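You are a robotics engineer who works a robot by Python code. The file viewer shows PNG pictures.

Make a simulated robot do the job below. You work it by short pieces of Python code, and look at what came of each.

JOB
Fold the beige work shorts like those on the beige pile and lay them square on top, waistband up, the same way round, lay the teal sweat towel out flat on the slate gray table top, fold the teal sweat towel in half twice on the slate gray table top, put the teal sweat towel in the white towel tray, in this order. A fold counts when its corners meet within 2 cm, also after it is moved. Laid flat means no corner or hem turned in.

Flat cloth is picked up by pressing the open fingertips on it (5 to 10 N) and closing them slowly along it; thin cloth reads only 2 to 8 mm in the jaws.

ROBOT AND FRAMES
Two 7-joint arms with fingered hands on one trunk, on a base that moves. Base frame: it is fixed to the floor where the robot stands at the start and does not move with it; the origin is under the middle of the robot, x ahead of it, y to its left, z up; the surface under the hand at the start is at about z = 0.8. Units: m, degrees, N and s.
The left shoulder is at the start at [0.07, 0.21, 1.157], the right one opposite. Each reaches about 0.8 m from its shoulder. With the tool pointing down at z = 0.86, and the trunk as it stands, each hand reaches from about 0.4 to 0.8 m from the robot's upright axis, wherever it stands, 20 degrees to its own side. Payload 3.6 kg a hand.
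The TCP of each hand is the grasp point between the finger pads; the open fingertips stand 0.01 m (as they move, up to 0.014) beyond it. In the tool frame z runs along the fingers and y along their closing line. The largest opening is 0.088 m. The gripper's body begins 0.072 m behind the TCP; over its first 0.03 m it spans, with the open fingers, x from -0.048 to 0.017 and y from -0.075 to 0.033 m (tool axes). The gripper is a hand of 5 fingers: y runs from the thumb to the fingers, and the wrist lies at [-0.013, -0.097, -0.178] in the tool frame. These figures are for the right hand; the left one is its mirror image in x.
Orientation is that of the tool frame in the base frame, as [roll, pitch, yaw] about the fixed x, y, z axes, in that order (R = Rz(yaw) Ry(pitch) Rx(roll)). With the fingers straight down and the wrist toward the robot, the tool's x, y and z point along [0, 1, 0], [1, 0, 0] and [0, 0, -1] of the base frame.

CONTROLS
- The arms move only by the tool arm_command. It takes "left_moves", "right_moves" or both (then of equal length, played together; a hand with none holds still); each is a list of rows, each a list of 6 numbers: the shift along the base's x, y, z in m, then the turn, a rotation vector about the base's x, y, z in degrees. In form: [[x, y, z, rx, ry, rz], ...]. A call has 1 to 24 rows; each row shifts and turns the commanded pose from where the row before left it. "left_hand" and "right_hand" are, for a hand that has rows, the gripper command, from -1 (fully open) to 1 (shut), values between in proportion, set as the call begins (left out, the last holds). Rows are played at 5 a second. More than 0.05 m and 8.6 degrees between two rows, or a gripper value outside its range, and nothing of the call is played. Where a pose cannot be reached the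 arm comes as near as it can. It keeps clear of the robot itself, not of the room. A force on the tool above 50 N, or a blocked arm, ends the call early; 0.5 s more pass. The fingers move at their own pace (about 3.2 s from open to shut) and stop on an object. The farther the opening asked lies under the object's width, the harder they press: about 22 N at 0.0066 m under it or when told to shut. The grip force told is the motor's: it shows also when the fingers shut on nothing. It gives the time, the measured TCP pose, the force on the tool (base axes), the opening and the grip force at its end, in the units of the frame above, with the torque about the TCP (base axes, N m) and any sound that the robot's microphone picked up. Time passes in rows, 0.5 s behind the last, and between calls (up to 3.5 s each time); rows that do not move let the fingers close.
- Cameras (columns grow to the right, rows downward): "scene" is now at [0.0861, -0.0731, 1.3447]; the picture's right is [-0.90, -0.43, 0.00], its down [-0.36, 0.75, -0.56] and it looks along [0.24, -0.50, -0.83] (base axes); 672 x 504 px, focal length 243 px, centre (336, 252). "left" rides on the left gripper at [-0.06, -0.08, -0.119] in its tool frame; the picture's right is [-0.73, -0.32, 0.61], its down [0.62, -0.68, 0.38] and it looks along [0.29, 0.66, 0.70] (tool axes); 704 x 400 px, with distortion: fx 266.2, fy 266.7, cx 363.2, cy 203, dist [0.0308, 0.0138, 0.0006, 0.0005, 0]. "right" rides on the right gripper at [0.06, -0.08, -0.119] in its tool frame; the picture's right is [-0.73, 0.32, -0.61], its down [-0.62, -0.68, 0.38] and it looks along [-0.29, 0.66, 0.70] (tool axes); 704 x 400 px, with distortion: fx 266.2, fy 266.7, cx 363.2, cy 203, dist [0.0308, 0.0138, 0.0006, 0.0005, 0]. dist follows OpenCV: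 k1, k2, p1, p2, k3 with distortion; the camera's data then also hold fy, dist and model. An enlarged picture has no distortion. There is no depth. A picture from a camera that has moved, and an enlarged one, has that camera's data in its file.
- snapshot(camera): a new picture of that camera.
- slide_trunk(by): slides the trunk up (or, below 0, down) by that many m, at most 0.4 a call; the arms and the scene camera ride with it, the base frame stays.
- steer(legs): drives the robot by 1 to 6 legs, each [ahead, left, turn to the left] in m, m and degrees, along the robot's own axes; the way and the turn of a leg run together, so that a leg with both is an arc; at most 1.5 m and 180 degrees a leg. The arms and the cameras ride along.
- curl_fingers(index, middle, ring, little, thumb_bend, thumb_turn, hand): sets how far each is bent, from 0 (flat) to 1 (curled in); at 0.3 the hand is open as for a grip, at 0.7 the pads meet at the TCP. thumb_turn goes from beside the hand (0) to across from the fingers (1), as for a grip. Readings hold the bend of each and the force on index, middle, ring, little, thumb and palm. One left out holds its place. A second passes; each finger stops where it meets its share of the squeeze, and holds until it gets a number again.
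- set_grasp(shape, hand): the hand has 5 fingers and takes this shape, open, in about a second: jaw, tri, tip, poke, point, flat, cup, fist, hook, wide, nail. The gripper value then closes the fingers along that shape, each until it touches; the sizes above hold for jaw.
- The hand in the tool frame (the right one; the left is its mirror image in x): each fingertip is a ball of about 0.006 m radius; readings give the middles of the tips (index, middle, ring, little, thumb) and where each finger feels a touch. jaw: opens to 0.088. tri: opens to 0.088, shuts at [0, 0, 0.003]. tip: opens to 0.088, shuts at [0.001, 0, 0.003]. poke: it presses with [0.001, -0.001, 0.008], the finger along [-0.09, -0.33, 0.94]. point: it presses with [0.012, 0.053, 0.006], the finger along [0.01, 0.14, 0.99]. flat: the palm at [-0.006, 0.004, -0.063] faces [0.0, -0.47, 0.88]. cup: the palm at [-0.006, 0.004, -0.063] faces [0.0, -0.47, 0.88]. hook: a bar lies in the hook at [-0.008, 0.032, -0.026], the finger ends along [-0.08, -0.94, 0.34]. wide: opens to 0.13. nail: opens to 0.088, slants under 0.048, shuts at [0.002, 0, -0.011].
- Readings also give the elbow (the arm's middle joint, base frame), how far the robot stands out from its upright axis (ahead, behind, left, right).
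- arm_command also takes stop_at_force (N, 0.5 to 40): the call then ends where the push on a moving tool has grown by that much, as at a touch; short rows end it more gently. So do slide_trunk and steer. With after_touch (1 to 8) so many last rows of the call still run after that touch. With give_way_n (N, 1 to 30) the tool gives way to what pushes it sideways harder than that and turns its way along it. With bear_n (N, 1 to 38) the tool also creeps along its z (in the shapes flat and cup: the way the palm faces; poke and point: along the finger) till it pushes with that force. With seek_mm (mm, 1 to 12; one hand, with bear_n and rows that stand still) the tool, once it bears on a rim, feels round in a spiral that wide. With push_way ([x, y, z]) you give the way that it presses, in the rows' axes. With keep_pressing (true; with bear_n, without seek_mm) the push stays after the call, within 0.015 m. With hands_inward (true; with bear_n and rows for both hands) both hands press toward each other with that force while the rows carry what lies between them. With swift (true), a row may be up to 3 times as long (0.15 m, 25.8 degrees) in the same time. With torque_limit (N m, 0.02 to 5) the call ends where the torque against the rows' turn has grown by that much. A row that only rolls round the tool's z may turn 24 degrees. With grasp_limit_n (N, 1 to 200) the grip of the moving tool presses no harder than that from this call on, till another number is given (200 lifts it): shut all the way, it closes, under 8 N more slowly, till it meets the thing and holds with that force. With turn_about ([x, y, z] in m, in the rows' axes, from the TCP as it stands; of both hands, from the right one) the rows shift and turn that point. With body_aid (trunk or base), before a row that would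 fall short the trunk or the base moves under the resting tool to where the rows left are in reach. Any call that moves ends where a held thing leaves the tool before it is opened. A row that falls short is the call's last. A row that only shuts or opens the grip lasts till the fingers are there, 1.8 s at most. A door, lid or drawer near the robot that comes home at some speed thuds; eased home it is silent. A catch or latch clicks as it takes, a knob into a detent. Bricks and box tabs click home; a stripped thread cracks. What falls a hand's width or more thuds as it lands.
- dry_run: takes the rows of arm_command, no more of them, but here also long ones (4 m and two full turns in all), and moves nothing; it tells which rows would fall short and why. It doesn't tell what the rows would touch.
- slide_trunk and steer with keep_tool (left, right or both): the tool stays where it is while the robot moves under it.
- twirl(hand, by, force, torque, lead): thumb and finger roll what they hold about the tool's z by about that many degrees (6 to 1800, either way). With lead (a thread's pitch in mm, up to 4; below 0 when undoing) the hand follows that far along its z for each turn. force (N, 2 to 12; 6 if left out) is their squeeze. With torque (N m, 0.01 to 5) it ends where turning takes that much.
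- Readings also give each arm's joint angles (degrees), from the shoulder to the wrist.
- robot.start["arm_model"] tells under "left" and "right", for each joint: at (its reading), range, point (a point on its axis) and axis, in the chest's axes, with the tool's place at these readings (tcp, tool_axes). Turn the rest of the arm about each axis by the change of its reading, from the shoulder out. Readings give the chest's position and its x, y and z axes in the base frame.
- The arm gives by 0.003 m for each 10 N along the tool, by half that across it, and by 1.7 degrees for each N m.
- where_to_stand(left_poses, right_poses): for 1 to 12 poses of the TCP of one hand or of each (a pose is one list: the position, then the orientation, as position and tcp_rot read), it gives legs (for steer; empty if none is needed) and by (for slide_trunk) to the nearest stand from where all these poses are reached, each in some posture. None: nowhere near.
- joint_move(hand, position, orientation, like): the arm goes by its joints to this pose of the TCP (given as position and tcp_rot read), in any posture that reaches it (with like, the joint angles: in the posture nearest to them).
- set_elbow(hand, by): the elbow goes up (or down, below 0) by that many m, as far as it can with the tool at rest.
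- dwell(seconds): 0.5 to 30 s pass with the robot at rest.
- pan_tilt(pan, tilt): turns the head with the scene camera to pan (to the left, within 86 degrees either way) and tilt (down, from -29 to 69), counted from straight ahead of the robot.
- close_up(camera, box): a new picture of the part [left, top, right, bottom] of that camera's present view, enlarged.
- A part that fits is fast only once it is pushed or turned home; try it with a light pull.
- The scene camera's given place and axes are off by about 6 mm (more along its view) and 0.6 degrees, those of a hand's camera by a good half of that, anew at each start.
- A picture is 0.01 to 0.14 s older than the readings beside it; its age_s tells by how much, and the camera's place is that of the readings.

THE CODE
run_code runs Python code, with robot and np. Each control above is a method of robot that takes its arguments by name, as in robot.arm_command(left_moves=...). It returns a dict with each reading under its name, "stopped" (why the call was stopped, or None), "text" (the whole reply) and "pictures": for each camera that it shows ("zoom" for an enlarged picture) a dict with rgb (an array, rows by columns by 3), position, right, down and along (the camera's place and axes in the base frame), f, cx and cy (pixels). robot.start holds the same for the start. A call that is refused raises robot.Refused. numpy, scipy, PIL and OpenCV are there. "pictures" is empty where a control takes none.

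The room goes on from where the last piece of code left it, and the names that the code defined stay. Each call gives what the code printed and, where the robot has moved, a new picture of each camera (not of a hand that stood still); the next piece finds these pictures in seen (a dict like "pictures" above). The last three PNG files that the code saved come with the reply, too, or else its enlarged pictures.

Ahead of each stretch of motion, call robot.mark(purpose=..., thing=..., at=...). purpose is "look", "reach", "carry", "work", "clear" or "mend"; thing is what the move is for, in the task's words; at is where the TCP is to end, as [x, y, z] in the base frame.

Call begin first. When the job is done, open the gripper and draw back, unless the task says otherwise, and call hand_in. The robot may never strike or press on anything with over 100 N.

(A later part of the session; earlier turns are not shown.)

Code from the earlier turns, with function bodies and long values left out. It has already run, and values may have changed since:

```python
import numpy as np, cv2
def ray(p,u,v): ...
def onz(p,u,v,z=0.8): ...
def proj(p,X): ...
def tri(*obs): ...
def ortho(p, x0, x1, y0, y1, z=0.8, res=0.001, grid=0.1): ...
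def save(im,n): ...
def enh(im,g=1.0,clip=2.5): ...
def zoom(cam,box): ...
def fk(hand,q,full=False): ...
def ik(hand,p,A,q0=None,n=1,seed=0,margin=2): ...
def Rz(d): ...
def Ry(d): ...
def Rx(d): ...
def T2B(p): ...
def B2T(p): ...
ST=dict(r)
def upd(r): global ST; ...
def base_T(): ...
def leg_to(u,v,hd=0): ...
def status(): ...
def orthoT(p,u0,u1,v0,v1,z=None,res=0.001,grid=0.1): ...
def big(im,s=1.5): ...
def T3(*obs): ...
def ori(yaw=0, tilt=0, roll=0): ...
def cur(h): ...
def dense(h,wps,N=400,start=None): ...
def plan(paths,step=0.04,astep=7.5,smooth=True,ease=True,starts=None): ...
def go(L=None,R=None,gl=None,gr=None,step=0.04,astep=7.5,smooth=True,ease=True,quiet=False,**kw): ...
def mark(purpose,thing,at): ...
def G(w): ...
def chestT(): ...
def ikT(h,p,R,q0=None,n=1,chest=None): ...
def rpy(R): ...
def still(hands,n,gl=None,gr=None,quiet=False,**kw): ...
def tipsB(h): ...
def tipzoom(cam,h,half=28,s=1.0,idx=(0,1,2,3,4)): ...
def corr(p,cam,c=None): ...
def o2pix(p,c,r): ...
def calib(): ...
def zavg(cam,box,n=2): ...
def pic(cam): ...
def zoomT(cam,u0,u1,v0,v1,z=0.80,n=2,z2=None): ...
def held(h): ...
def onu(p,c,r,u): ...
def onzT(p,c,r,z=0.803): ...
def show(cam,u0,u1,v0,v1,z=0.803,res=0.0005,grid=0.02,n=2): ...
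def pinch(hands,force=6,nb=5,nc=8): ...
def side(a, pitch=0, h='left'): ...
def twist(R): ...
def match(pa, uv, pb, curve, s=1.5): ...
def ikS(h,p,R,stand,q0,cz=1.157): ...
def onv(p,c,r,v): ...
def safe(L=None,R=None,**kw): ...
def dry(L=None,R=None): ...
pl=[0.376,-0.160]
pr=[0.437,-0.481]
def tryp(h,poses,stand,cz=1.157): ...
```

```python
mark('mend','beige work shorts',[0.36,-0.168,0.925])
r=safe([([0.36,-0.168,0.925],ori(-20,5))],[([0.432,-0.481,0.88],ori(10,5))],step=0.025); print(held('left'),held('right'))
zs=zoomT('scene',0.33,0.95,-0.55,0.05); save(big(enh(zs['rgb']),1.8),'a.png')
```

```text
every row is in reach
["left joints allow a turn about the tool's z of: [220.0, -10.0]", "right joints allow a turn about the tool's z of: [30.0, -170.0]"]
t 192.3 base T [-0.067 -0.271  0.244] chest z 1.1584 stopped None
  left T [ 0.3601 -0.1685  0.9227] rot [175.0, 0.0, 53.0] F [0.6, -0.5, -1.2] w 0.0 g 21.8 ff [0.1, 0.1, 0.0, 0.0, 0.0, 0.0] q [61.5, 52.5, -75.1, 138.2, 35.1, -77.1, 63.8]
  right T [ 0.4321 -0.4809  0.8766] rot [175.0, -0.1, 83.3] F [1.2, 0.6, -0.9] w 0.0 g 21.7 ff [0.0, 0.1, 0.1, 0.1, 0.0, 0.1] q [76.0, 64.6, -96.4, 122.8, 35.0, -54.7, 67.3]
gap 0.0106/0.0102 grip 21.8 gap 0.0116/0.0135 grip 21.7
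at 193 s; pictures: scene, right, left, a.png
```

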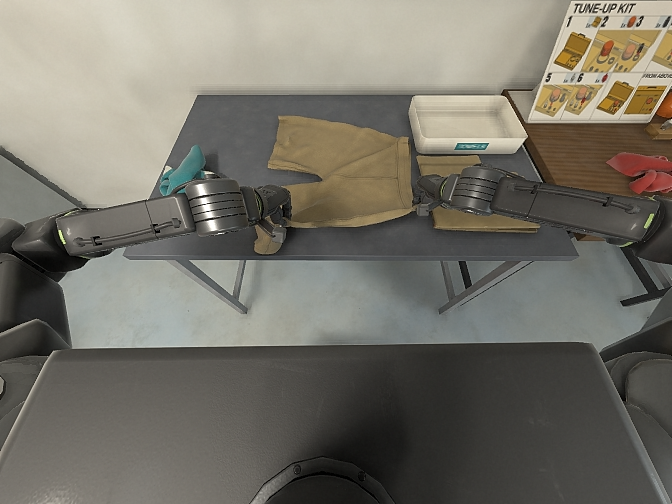

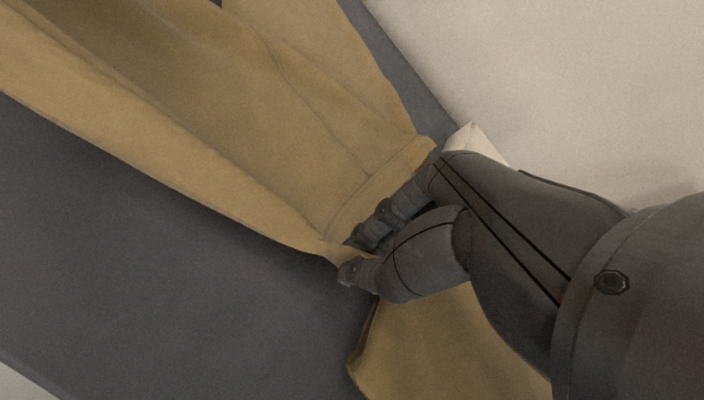

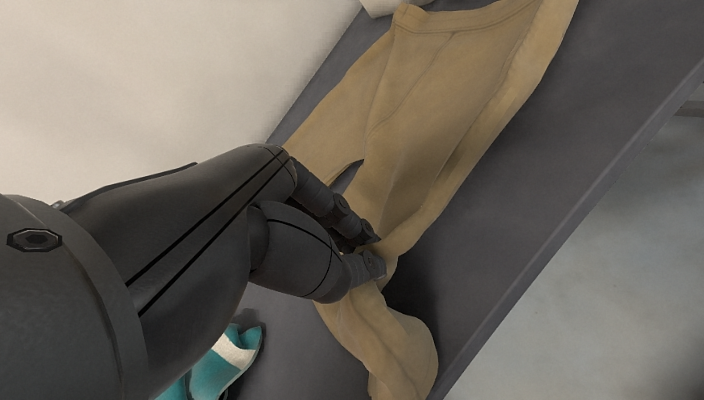

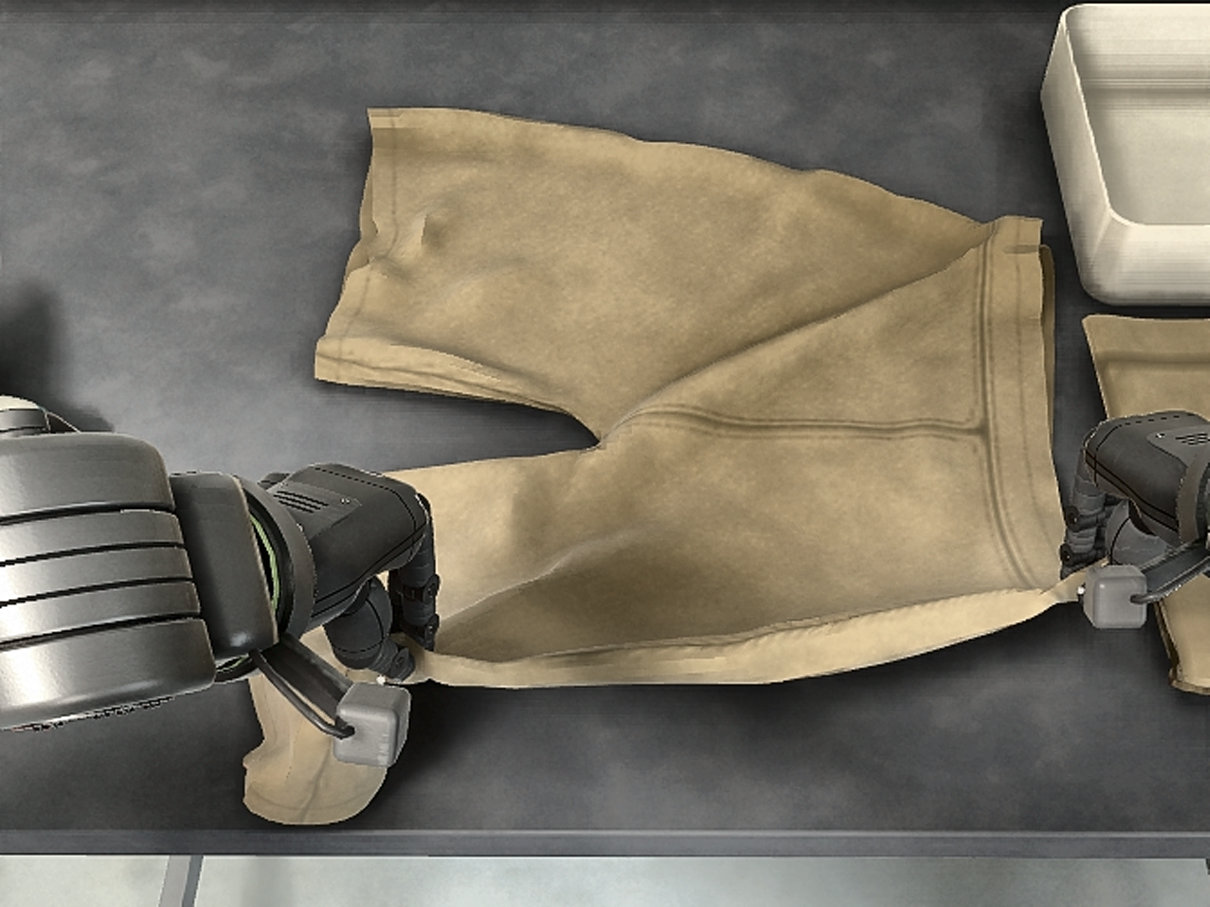

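```python
mark('mend','beige work shorts',[0.44,-0.18,0.83])
r=safe([([0.40,-0.172,0.895],ori(-20,5)),([0.44,-0.18,0.832],ori(-15,5))],[[0.434,-0.481,0.865],([0.436,-0.481,0.84],ori(10,5))],step=0.025,quiet=True)
r=still('l',3,gl=G(0.04),quiet=True)
r=safe([([0.435,-0.175,0.89],ori(-18,5)),([0.38,-0.04,0.90],ori(-45,5))],step=0.035)
zs=zoomT('scene',0.31,0.6,-0.3,0.05); save(big(enh(zs['rgb']),1.6),'a.png')
zl=zavg('left',[330,60,640,330]); save(big(enh(zl['rgb']),1.8),'b.png')
```

```text
every row is in reach
["left joints allow a turn about the tool's z of: [170.0, -20.0]", "right joints allow a turn about the tool's z of: [120.0, -30.0]"]
["left joints allow a turn about the tool's z of: [170.0, -20.0]"]
every row is in reach
["left joints allow a turn about the tool's z of: [170.0, -60.0]"]
t 198.2 base T [-0.067 -0.271  0.244] chest z 1.1572 stopped None
  left T [ 0.3807 -0.0394  0.9005] rot [174.8, 0.4, 28.5] F [0.3, -0.5, 0.3] w 0.04 g 0.1 ff [0.1, 0.0, 0.0, 0.0, 0.0, 0.0] q [66.7, 78.1, -81.9, 123.2, 77.3, -38.0, 1.2]
  right T [ 0.4359 -0.4812  0.8403] rot [175.2, 0.3, 83.4] F [1.0, 0.1, -0.2] w 0.0 g 22.1 ff [0.1, 0.0, 0.0, 0.0, 0.0, 0.0] q [71.4, 62.3, -97.1, 118.8, 29.6, -52.0, 69.4]
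at 198 s; pictures: scene, right, left, a.png, b.png
```

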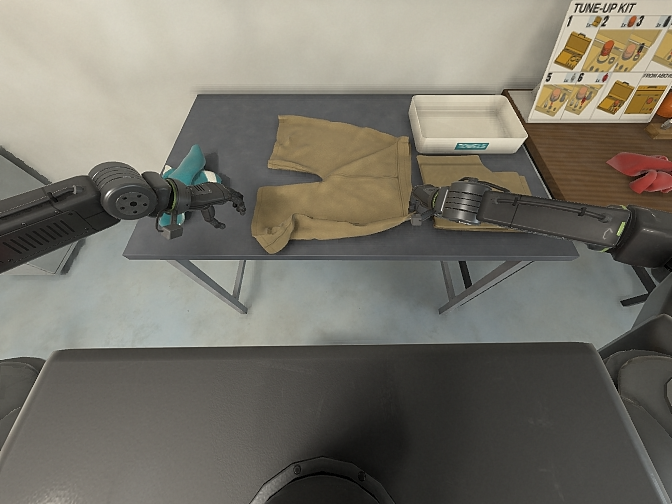

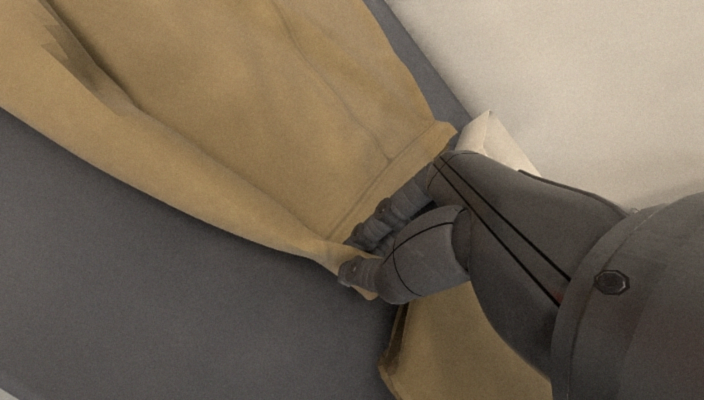

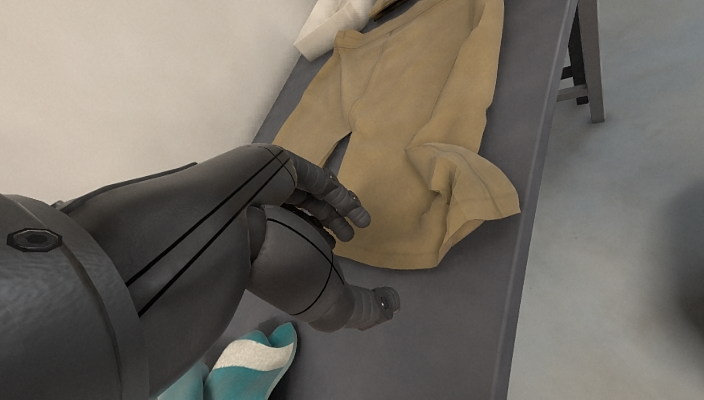

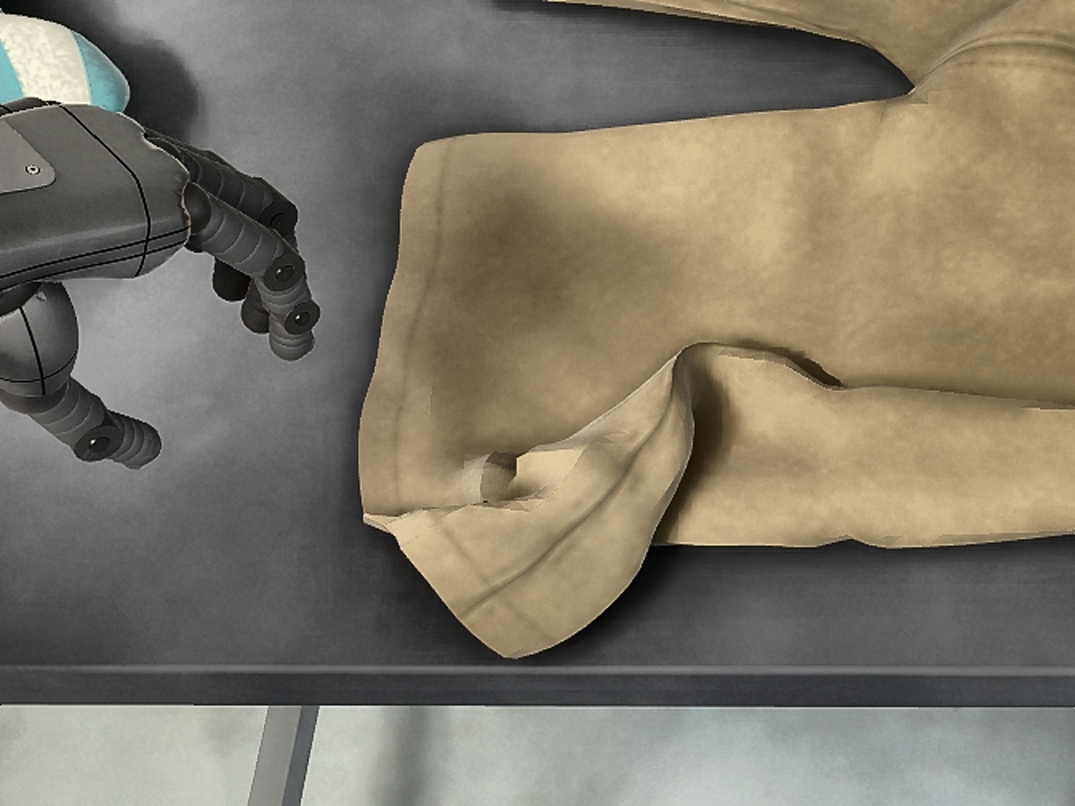

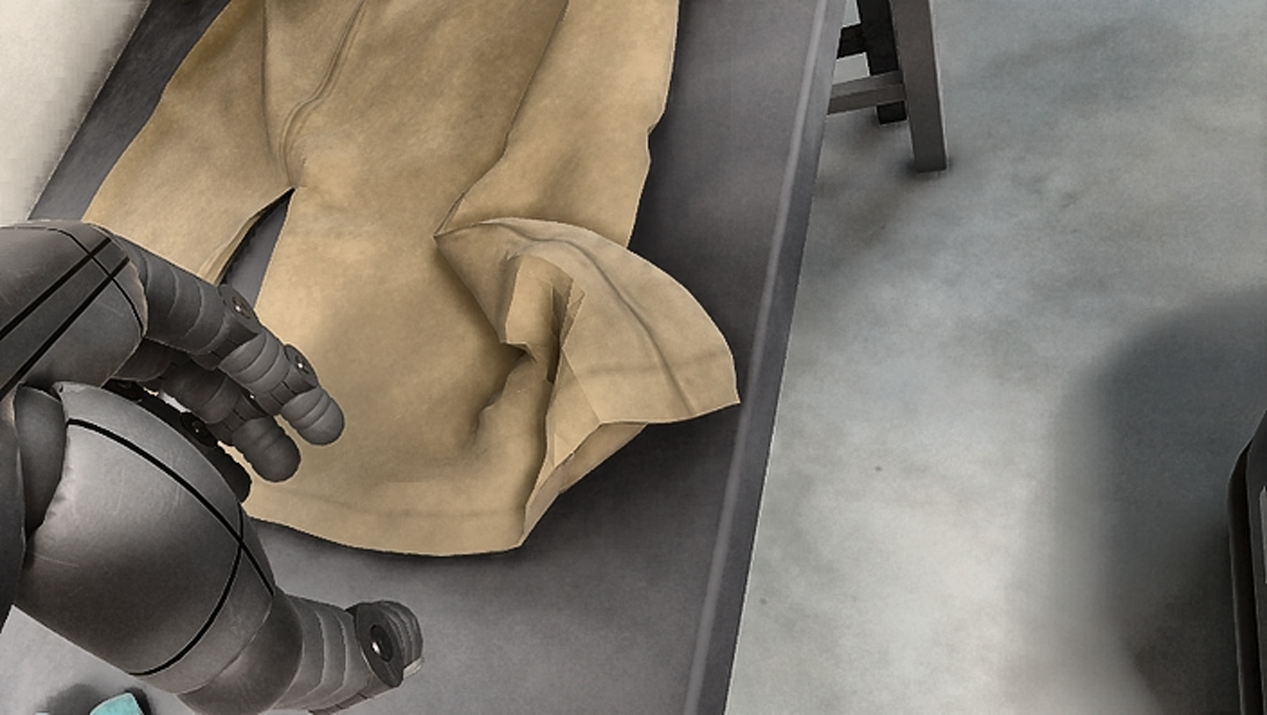

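```python
print('tip',T3((zs,510/1.6,657/1.6),(zl,740/1.8,403/1.8)))
print('seam at hem',T3((zs,456/1.6,616/1.6),(zl,693/1.8,418/1.8)))
print('seam at stitch',T3((zs,490/1.6,590/1.6),(zl,668/1.8,372/1.8)))
print('hem kink',T3((zs,397/1.6,540/1.6),(zl,600/1.8,424/1.8)))
print('ridge',T3((zs,683/1.6,350/1.6),(zl,437/1.8,236/1.8)))
```

```text
tip (array([ 0.3344, -0.1124,  0.8069]), array([0.0004, 0.0004]))
seam at hem (array([ 0.3394, -0.0989,  0.8258]), array([0.0006, 0.0006]))
seam at stitch (array([ 0.3463, -0.1101,  0.8303]), array([0.0006, 0.0006]))
hem kink (array([ 0.3522, -0.0853,  0.8508]), array([0.0011, 0.0011]))
ridge (array([ 0.4394, -0.1657,  0.8332]), array([0.0001, 0.0001]))
at 198 s; pictures: none, as the robot has not moved
```

```python
RL=ori(5,22); pl=[0.330,-0.111]
mark('reach','beige work shorts',pl+[0.805])
r=safe([([0.345,-0.085,0.895],ori(-15,15)),([0.33,-0.11,0.86],RL),(pl+[0.812],RL)],gl=G(0.04),step=0.022,quiet=True)
r=still('l',5,bear_n=4)
zl=zavg('left',[280,160,520,360]); save(big(enh(zl['rgb']),1.5),'b.png')
```

```text
left hand would fall short: row 5, 6 (row 5: joint 4 at its end (1 is at the shoulder); short by 0.014 m and 7.0 degrees; another posture of the arm reaches the last pose; with body_aid the robot looks for a place from which the rows are in reach)
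Traceback (most recent call last):
  File "code78", line 4, in <module>
    r=safe([([0.345,-0.085,0.895],ori(-15,15)),([0.33,-0.11,0.86],RL),(pl+[0.812],RL)],gl=G(0.04),step=0.022,quiet=True)
  File "code71", line 4, in safe
    if 'every row is in reach' not in r['text']: raise RuntimeError('not in reach')
                                                 ^^^^^^^^^^^^^^^^^^^^^^^^^^^^^^^^^^
RuntimeError: not in reach
at 198 s; pictures: scene
```

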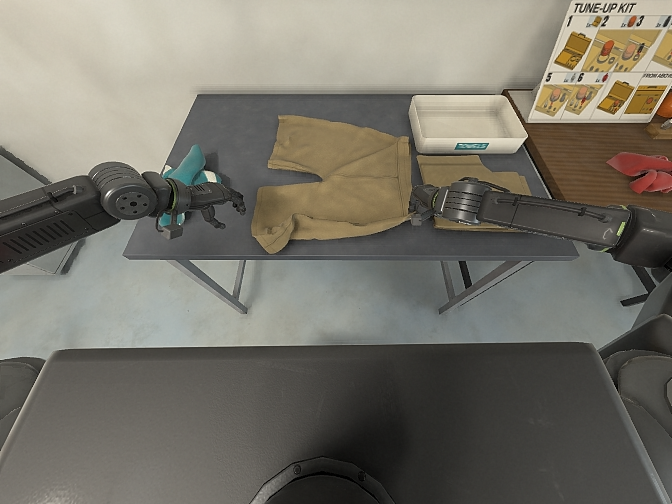

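```python
for yw,tl in ((0,15),(-12,18),(-20,20),(-8,12)):
    RL=ori(yw,tl); print(yw,tl,end=' '); dry([([0.35,-0.08,0.89],ori(-25,10)),([0.332,-0.106,0.852],RL),([0.33,-0.106,0.805],RL)])
```

```text
0 15 every row is in reach
-12 18 every row is in reach
-20 20 every row is in reach
-8 12 every row is in reach
at 198 s; pictures: scene
```

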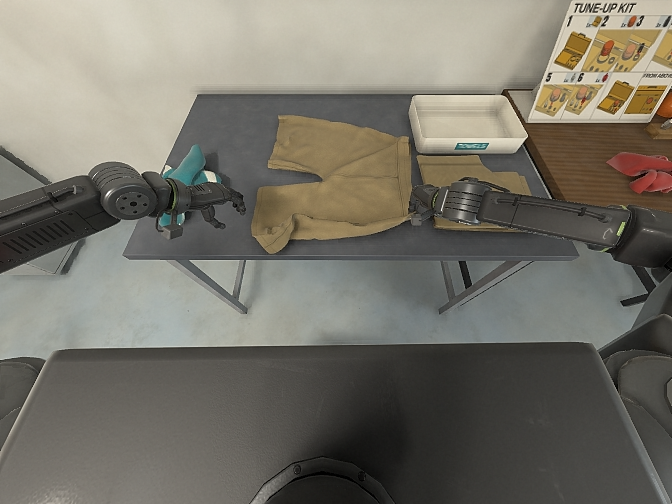

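```python
RL=ori(-5,18); pl=[0.330,-0.108]
mark('reach','beige work shorts',pl+[0.806])
r=safe([([0.35,-0.085,0.89],ori(-22,10)),([0.331,-0.108,0.852],RL),(pl+[0.812],RL)],gl=G(0.04),step=0.022,quiet=True)
r=still('l',6,bear_n=4)
zl=zavg('left',[280,160,520,360]); save(big(enh(zl['rgb']),1.5),'b.png')
```

```text
every row is in reach
["left joints allow a turn about the tool's z of: [80.0, -10.0]"]
["left joints allow a turn about the tool's z of: [80.0, -10.0]"]
t 202.2 base T [-0.067 -0.271  0.244] chest z 1.1569 stopped None
  left T [ 0.3313 -0.1086  0.8051] rot [162.3, -0.2, 68.1] F [0.0, -0.5, 1.2] w 0.04 g 0.2 ff [0.0, 0.0, 0.1, 0.1, 0.0, 0.0] q [38.3, 60.1, -87.4, 135.7, -14.8, -71.5, 89.1]
  right T [ 0.4357 -0.4815  0.8404] rot [175.1, 0.3, 83.3] F [0.6, -0.1, -0.5] w 0.0 g 21.9 ff [0.0, 0.0, 0.0, 0.0, 0.1, 0.1] q [71.5, 62.3, -97.1, 118.9, 29.7, -52.0, 69.4]
at 202 s; pictures: scene, left, b.png
```

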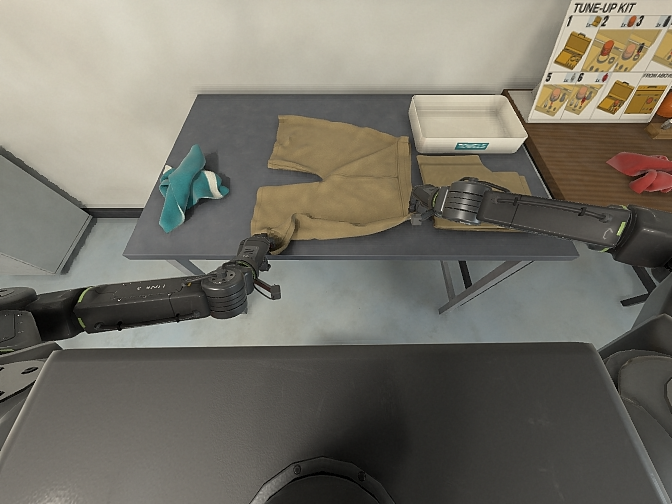

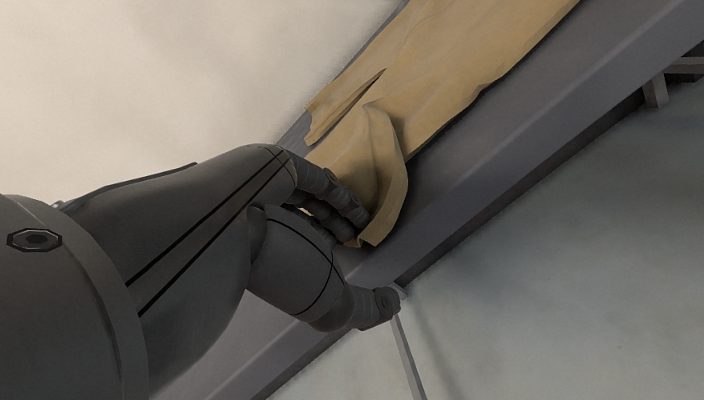

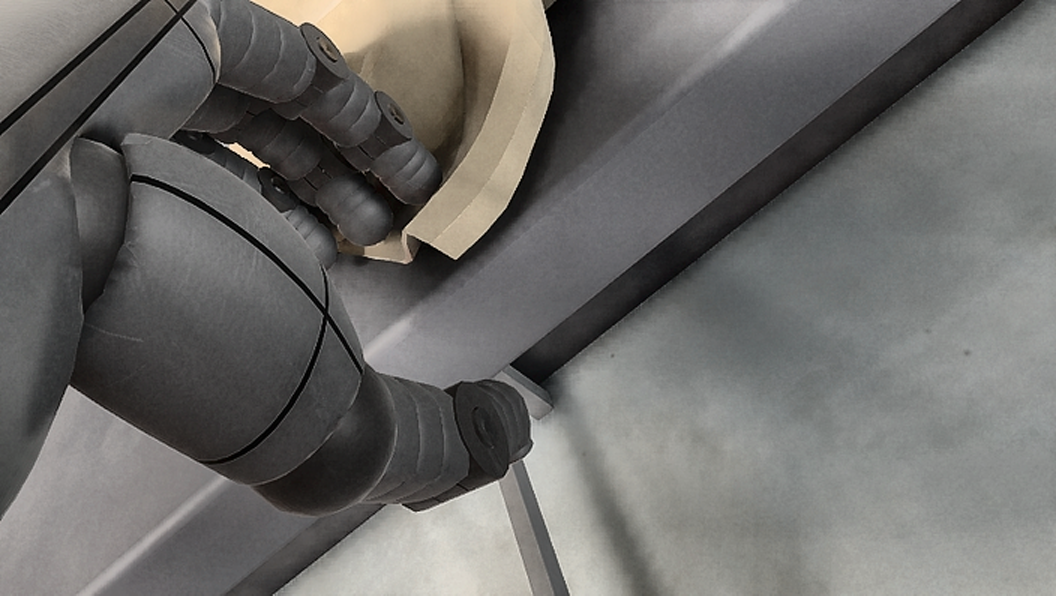

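```python
mark('work','beige work shorts',pl+[0.806])
r=still('l',4,bear_n=5,quiet=True)
r=still('l',8,gl=1,bear_n=4); print(held('left'))
zl=zavg('left',[280,160,520,360]); save(big(enh(zl['rgb']),1.5),'b.png')
```

```text
["left joints allow a turn about the tool's z of: [80.0, -10.0]"]
["left joints allow a turn about the tool's z of: [80.0, -10.0]"]
t 207.5 base T [-0.067 -0.271  0.244] chest z 1.1569 stopped None
  left T [ 0.3307 -0.109   0.8071] rot [162.3, -0.2, 68.1] F [-1.4, 0.3, 3.4] w 0.0 g 21.6 ff [0.0, 0.0, 0.1, 0.0, 0.1, 0.0] q [38.3, 60.1, -87.1, 136.0, -14.5, -71.7, 88.8]
  right T [ 0.4355 -0.4816  0.8405] rot [175.1, 0.3, 83.3] F [1.0, 0.1, -0.3] w 0.0 g 22.0 ff [0.0, 0.0, 0.0, 0.0, 0.0, 0.0] q [71.5, 62.3, -97.1, 118.8, 29.7, -52.0, 69.4]
gap -0.0222/-0.0166 grip 21.6
at 208 s; pictures: scene, left, b.png
```

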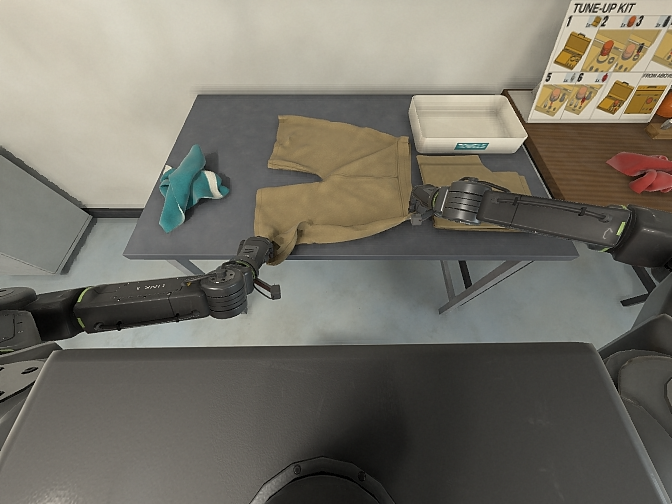

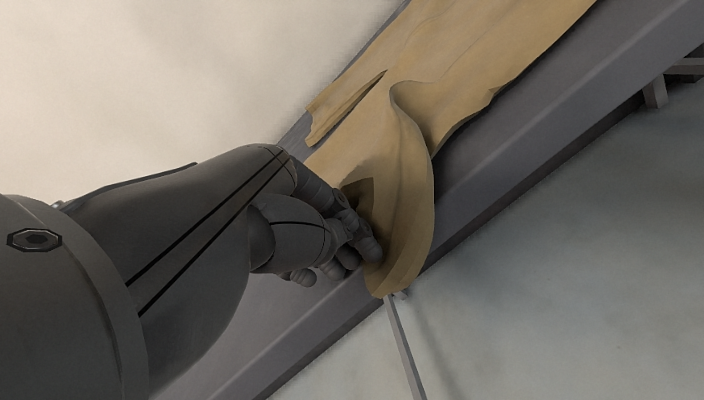

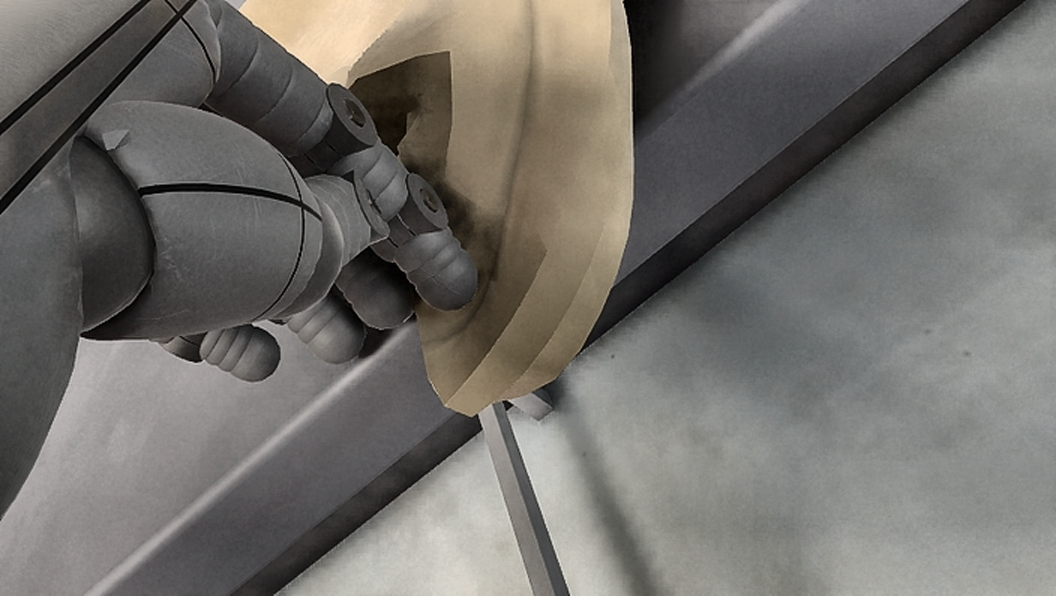

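```python
mark('mend','beige work shorts',[0.31,-0.09,0.86])
r=safe([([0.332,-0.105,0.835],RL),([0.315,-0.075,0.862],ori(-25,20))],step=0.02,quiet=True)
r=still('l',5,gl=G(0.05))
zs=zoomT('scene',0.27,0.5,-0.22,0.0); save(big(enh(zs['rgb']),1.5),'a.png')
zl=zavg('left',[300,80,560,340]); save(big(enh(zl['rgb']),1.8),'b.png')
```

```text
every row is in reach
["left joints allow a turn about the tool's z of: [20.0, -10.0]"]
["left joints allow a turn about the tool's z of: [20.0, -10.0]"]
t 211.6 base T [-0.067 -0.271  0.244] chest z 1.1569 stopped None
  left T [ 0.3154 -0.074   0.8608] rot [159.8, 0.0, 48.4] F [0.3, -0.8, 0.0] w 0.0492 g 0.0 ff [0.0, 0.1, 0.0, 0.0, 0.0, 0.0] q [42.6, 82.1, -84.7, 142.4, -9.6, -39.7, 80.1]
  right T [ 0.4357 -0.4812  0.8404] rot [175.1, 0.3, 83.3] F [0.6, 0.2, -0.1] w 0.0 g 22.4 ff [0.1, 0.0, 0.0, 0.0, 0.0, 0.0] q [71.5, 62.3, -97.1, 118.8, 29.7, -52.0, 69.4]
at 212 s; pictures: scene, left, a.png, b.png
```

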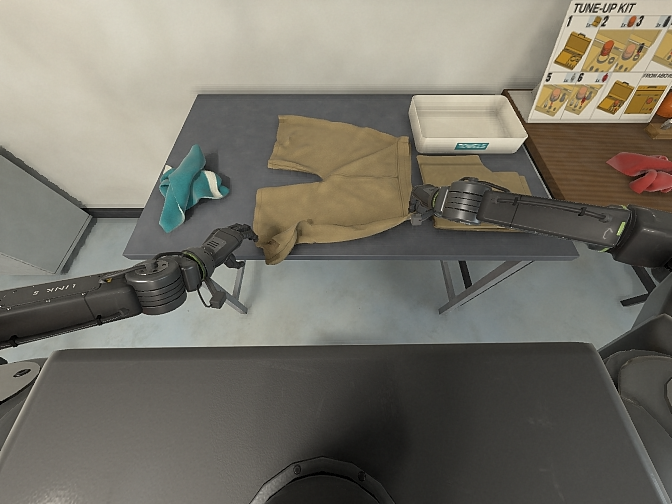

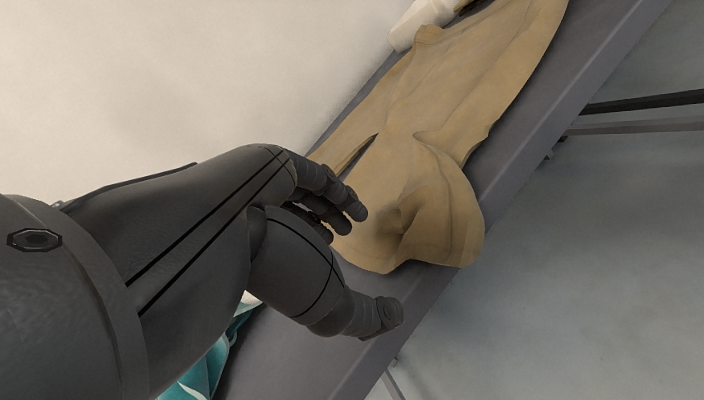

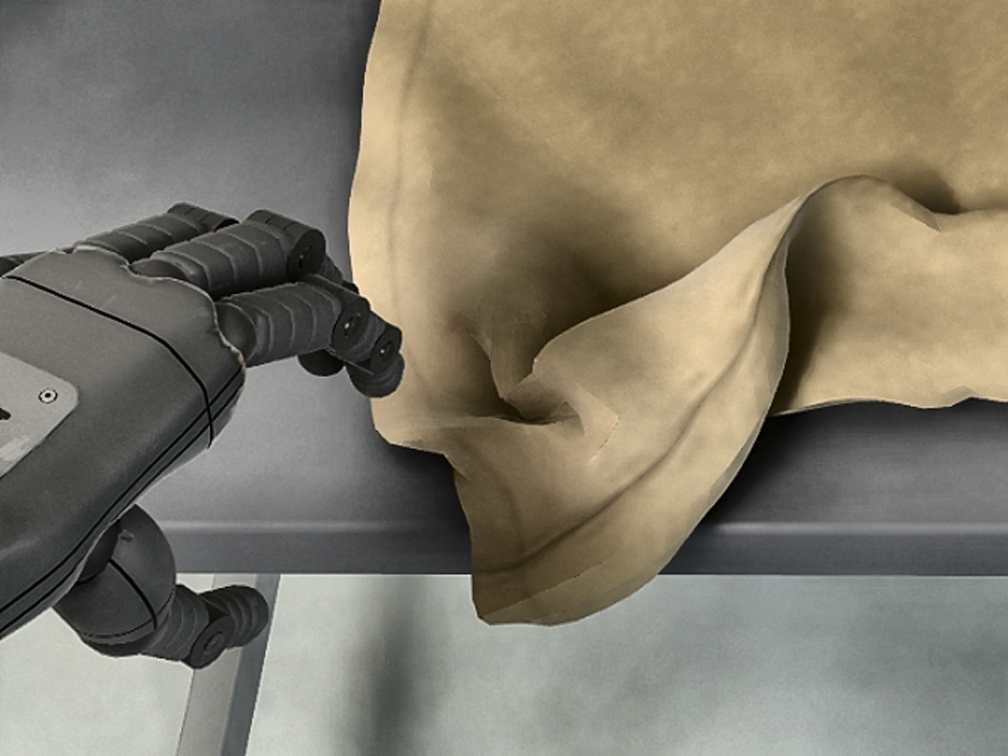

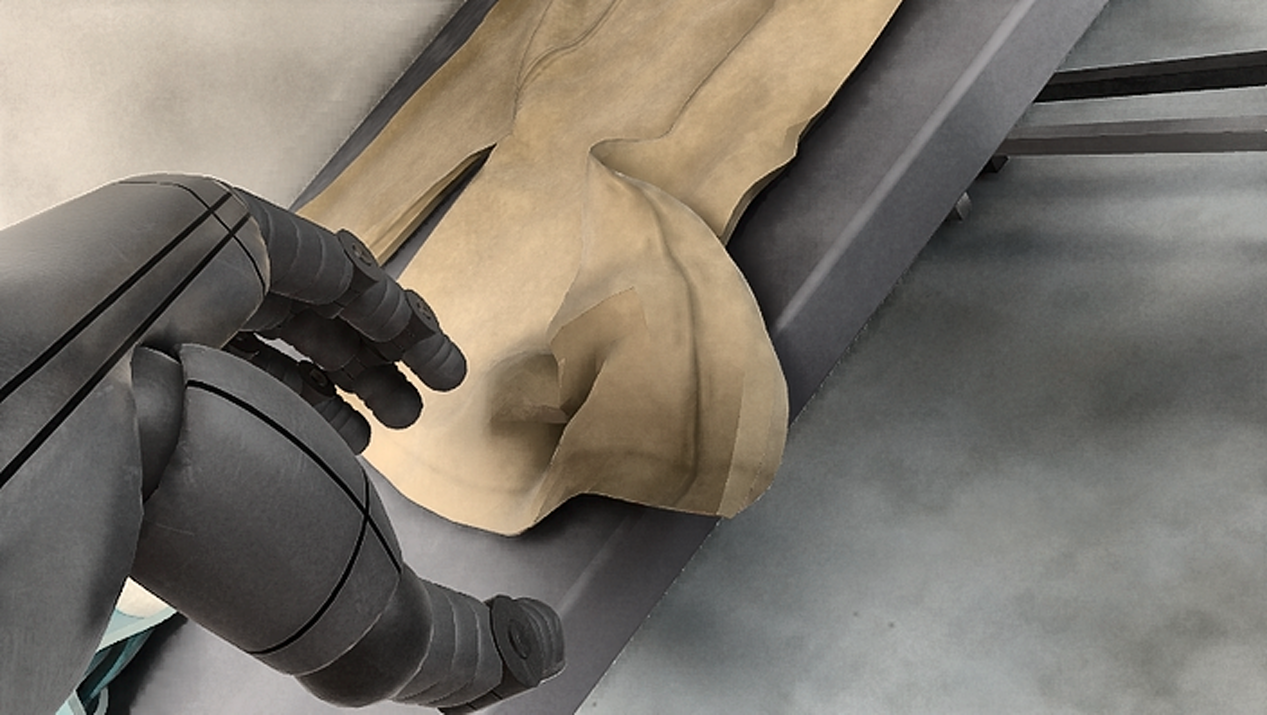

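```python
print('tip',T3((zs,484/1.5,622/1.5),(zl,733/1.8,517/1.8)))
print('seam at hem',T3((zs,472/1.5,577/1.5),(zl,672/1.8,508/1.8)))
print('seam at stitch',T3((zs,520/1.5,562/1.5),(zl,697/1.8,460/1.8)))
print('hem kink',T3((zs,447/1.5,457/1.5),(zl,575/1.8,494/1.8)))
print('edge',T3((zs,560/1.5,626/1.5),(zl,775/1.8,470/1.8)),T3((zs,660/1.5,575/1.5),(zl,790/1.8,400/1.8)))
print('table edge',onzT(zs,300/1.5,525/1.5,0.80))
```

```text
tip (array([ 0.3046, -0.1047,  0.8044]), array([0.0006, 0.0006]))
seam at hem (array([ 0.3174, -0.0997,  0.8063]), array([0.0009, 0.0009]))
seam at stitch (array([ 0.3199, -0.1123,  0.8075]), array([0.0002, 0.0002]))
hem kink (array([ 0.3524, -0.0885,  0.8039]), array([0.0003, 0.0003]))
edge (array([ 0.3073, -0.1212,  0.7978]), array([0.0004, 0.0004])) (array([ 0.3255, -0.143 ,  0.788 ]), array([0.0003, 0.0003]))
table edge [ 0.3348 -0.0527  0.8   ]
at 212 s; pictures: none, as the robot has not moved
```

```python
RL=ori(-30,52)
mark('mend','beige work shorts',[0.316,-0.111,0.805])
Lp=[([0.29,-0.075,0.835],ori(-28,40)),([0.278,-0.088,0.806],RL),([0.3165,-0.111,0.805],RL)]
r=safe(Lp,gl=G(0.036),step=0.015,astep=6)
zl=zavg('left',[280,160,520,360]); save(big(enh(zl['rgb']),1.5),'b.png')
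```

```text
every row is in reach
["left joints allow a turn about the tool's z of: [100.0, -130.0]"]
t 214.1 base T [-0.067 -0.271  0.244] chest z 1.1572 stopped None
  left T [ 0.3169 -0.1112  0.8052] rot [128.3, -0.1, 43.4] F [-0.9, -1.5, 0.3] w 0.0366 g 0.0 ff [0.0, 0.0, 0.1, 0.1, 0.0, 0.1] q [24.8, 66.9, -90.2, 118.9, -90.6, -51.0, 134.5]
  right T [ 0.4357 -0.4813  0.8404] rot [175.1, 0.3, 83.4] F [0.7, -0.2, -0.3] w 0.0 g 21.7 ff [0.0, 0.0, 0.0, 0.0, 0.1, 0.0] q [71.4, 62.3, -97.1, 118.8, 29.6, -52.0, 69.4]
at 214 s; pictures: scene, left, b.png
```

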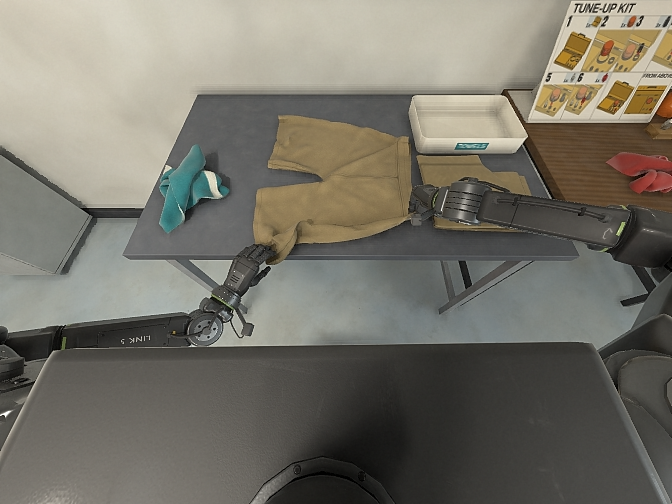

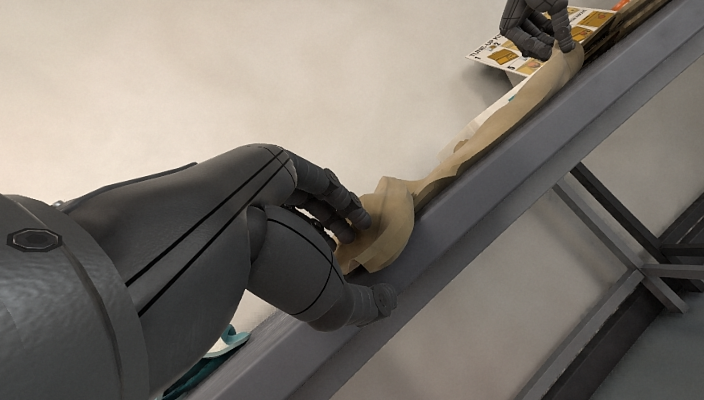

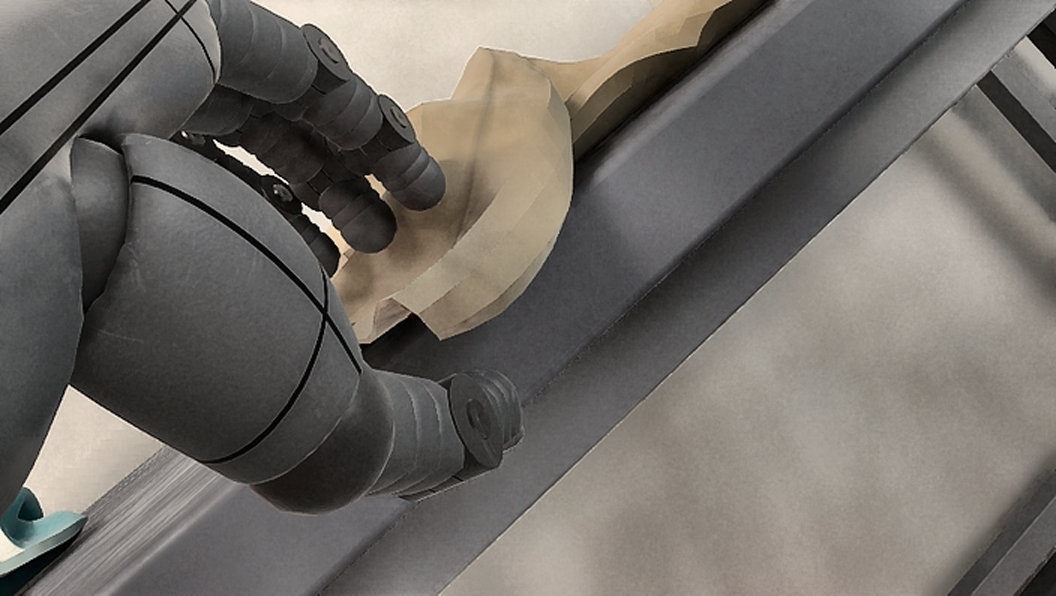

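```python
mark('work','beige work shorts',[0.3195,-0.113,0.806])
r=go([[0.3195,-0.113,0.806]],quiet=True)
r=still('l',7,gl=1); print(held('left'))
zl=zavg('left',[280,160,520,360]); save(big(enh(zl['rgb']),1.5),'b.png')
```

```text
["left joints allow a turn about the tool's z of: [100.0, -130.0]"]
["left joints allow a turn about the tool's z of: [100.0, -130.0]"]
t 218.3 base T [-0.067 -0.271  0.244] chest z 1.1572 stopped None
  left T [ 0.319  -0.1131  0.8059] rot [128.3, -0.1, 43.4] F [-1.5, -0.9, 1.8] w 0.0 g 21.8 ff [0.1, 0.0, 0.0, 0.0, 0.0, 0.0] q [25.0, 66.6, -89.9, 118.9, -90.0, -50.8, 134.0]
  right T [ 0.4356 -0.4813  0.8405] rot [175.1, 0.3, 83.3] F [0.7, 0.1, -0.1] w 0.0 g 21.9 ff [0.1, 0.1, 0.0, 0.0, 0.0, 0.0] q [71.4, 62.3, -97.1, 118.7, 29.7, -52.0, 69.4]
gap 0.0083/0.0072 grip 21.8
at 218 s; pictures: scene, left, b.png
```

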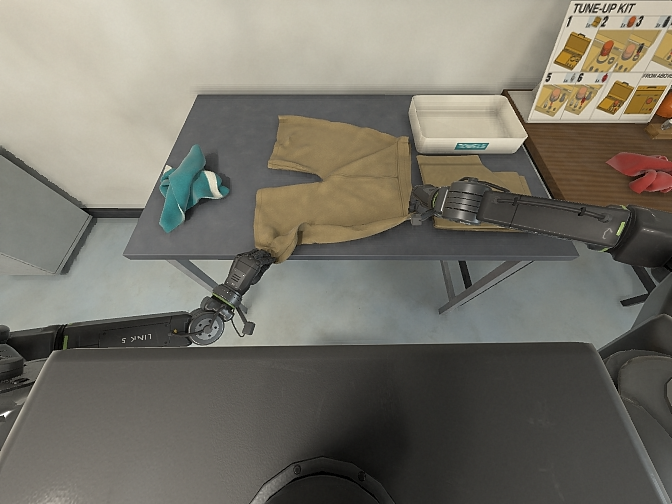

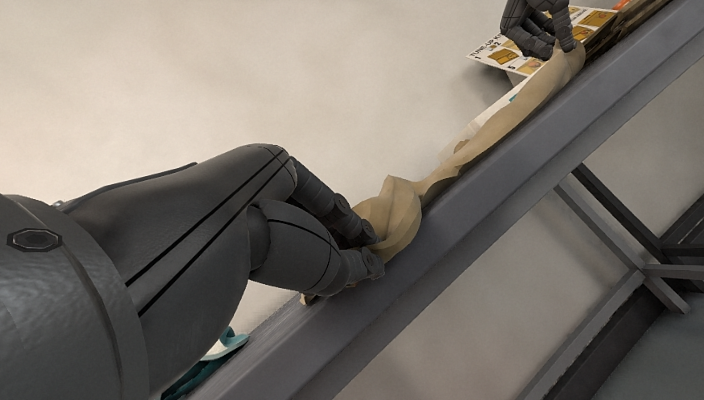

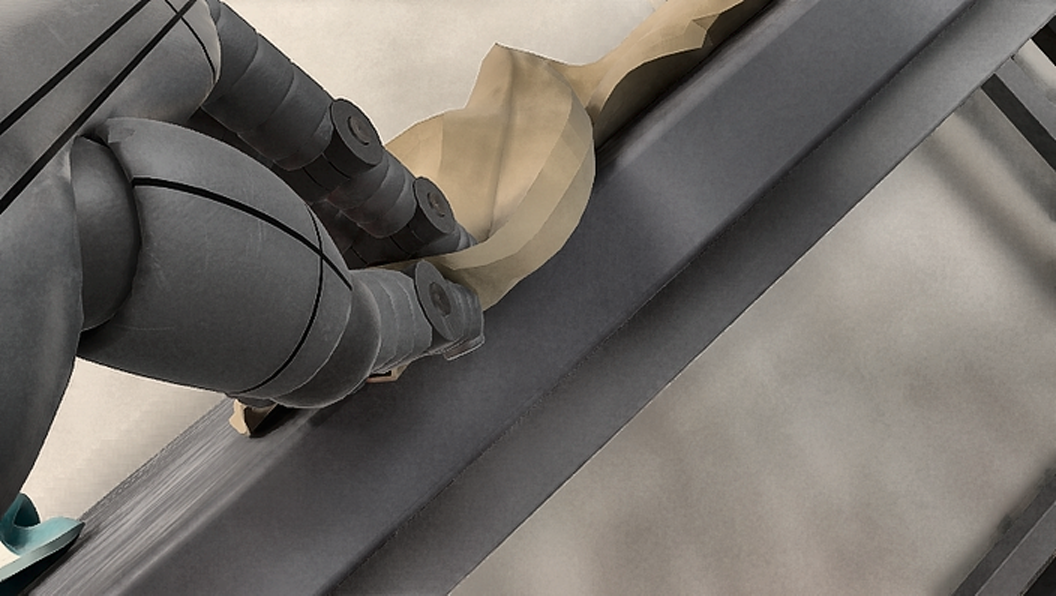

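```python
Lp=[([0.335,-0.075,0.86],ori(-36,36)),([0.395,-0.052,0.98],ori(-42,20)),([0.425,-0.050,1.085],ori(-40,20))]
Rp=[([0.436,-0.481,0.86],ori(12,5)),([0.435,-0.480,0.92],ori(15,8)),([0.432,-0.478,0.99],ori(18,12))]
print([np.linalg.norm(np.array(a_[0])-b_[0]).round(3) for a_,b_ in zip(Lp,Rp)])
mark('work','beige work shorts',Lp[-1][0])
r=safe(Lp,Rp,step=0.028,astep=6); print(held('left'),held('right'))
zs=zoomT('scene',0.36,0.9,-0.55,0.05,z2=1.0); save(big(enh(zs['rgb']),1.8),'a.png'); save(enh(orthoT(zs,0.36,0.92,-0.56,0.06,z=0.806,res=0.0007,grid=0.05)),'b.png')
```

```text
[np.float64(0.418), np.float64(0.434), np.float64(0.438)]
every row is in reach
["left joints allow a turn about the tool's z of: [80.0, -160.0]", "right joints allow a turn about the tool's z of: [130.0, -150.0]"]
t 221.6 base T [-0.067 -0.271  0.244] chest z 1.1557 stopped None
  left T [ 0.4253 -0.0502  1.0849] rot [159.8, 0.2, 32.7] F [0.6, -1.3, -1.1] w 0.0 g 21.9 ff [0.0, 0.0, 0.0, 0.0, 0.0, 0.0] q [98.7, 79.1, -86.9, 122.2, 93.8, -41.8, 4.6]
  right T [ 0.4316 -0.4776  0.9899] rot [168.2, 0.0, 91.2] F [1.3, 0.8, -0.9] w 0.0 g 21.5 ff [0.0, 0.0, 0.0, 0.0, 0.0, 0.0] q [88.8, 71.5, -90.9, 129.6, 51.2, -53.9, 53.3]
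gap 0.0078/0.0021 grip 21.9 gap 0.0116/0.0135 grip 21.5
at 223 s; pictures: scene, right, left, a.png, b.png
```

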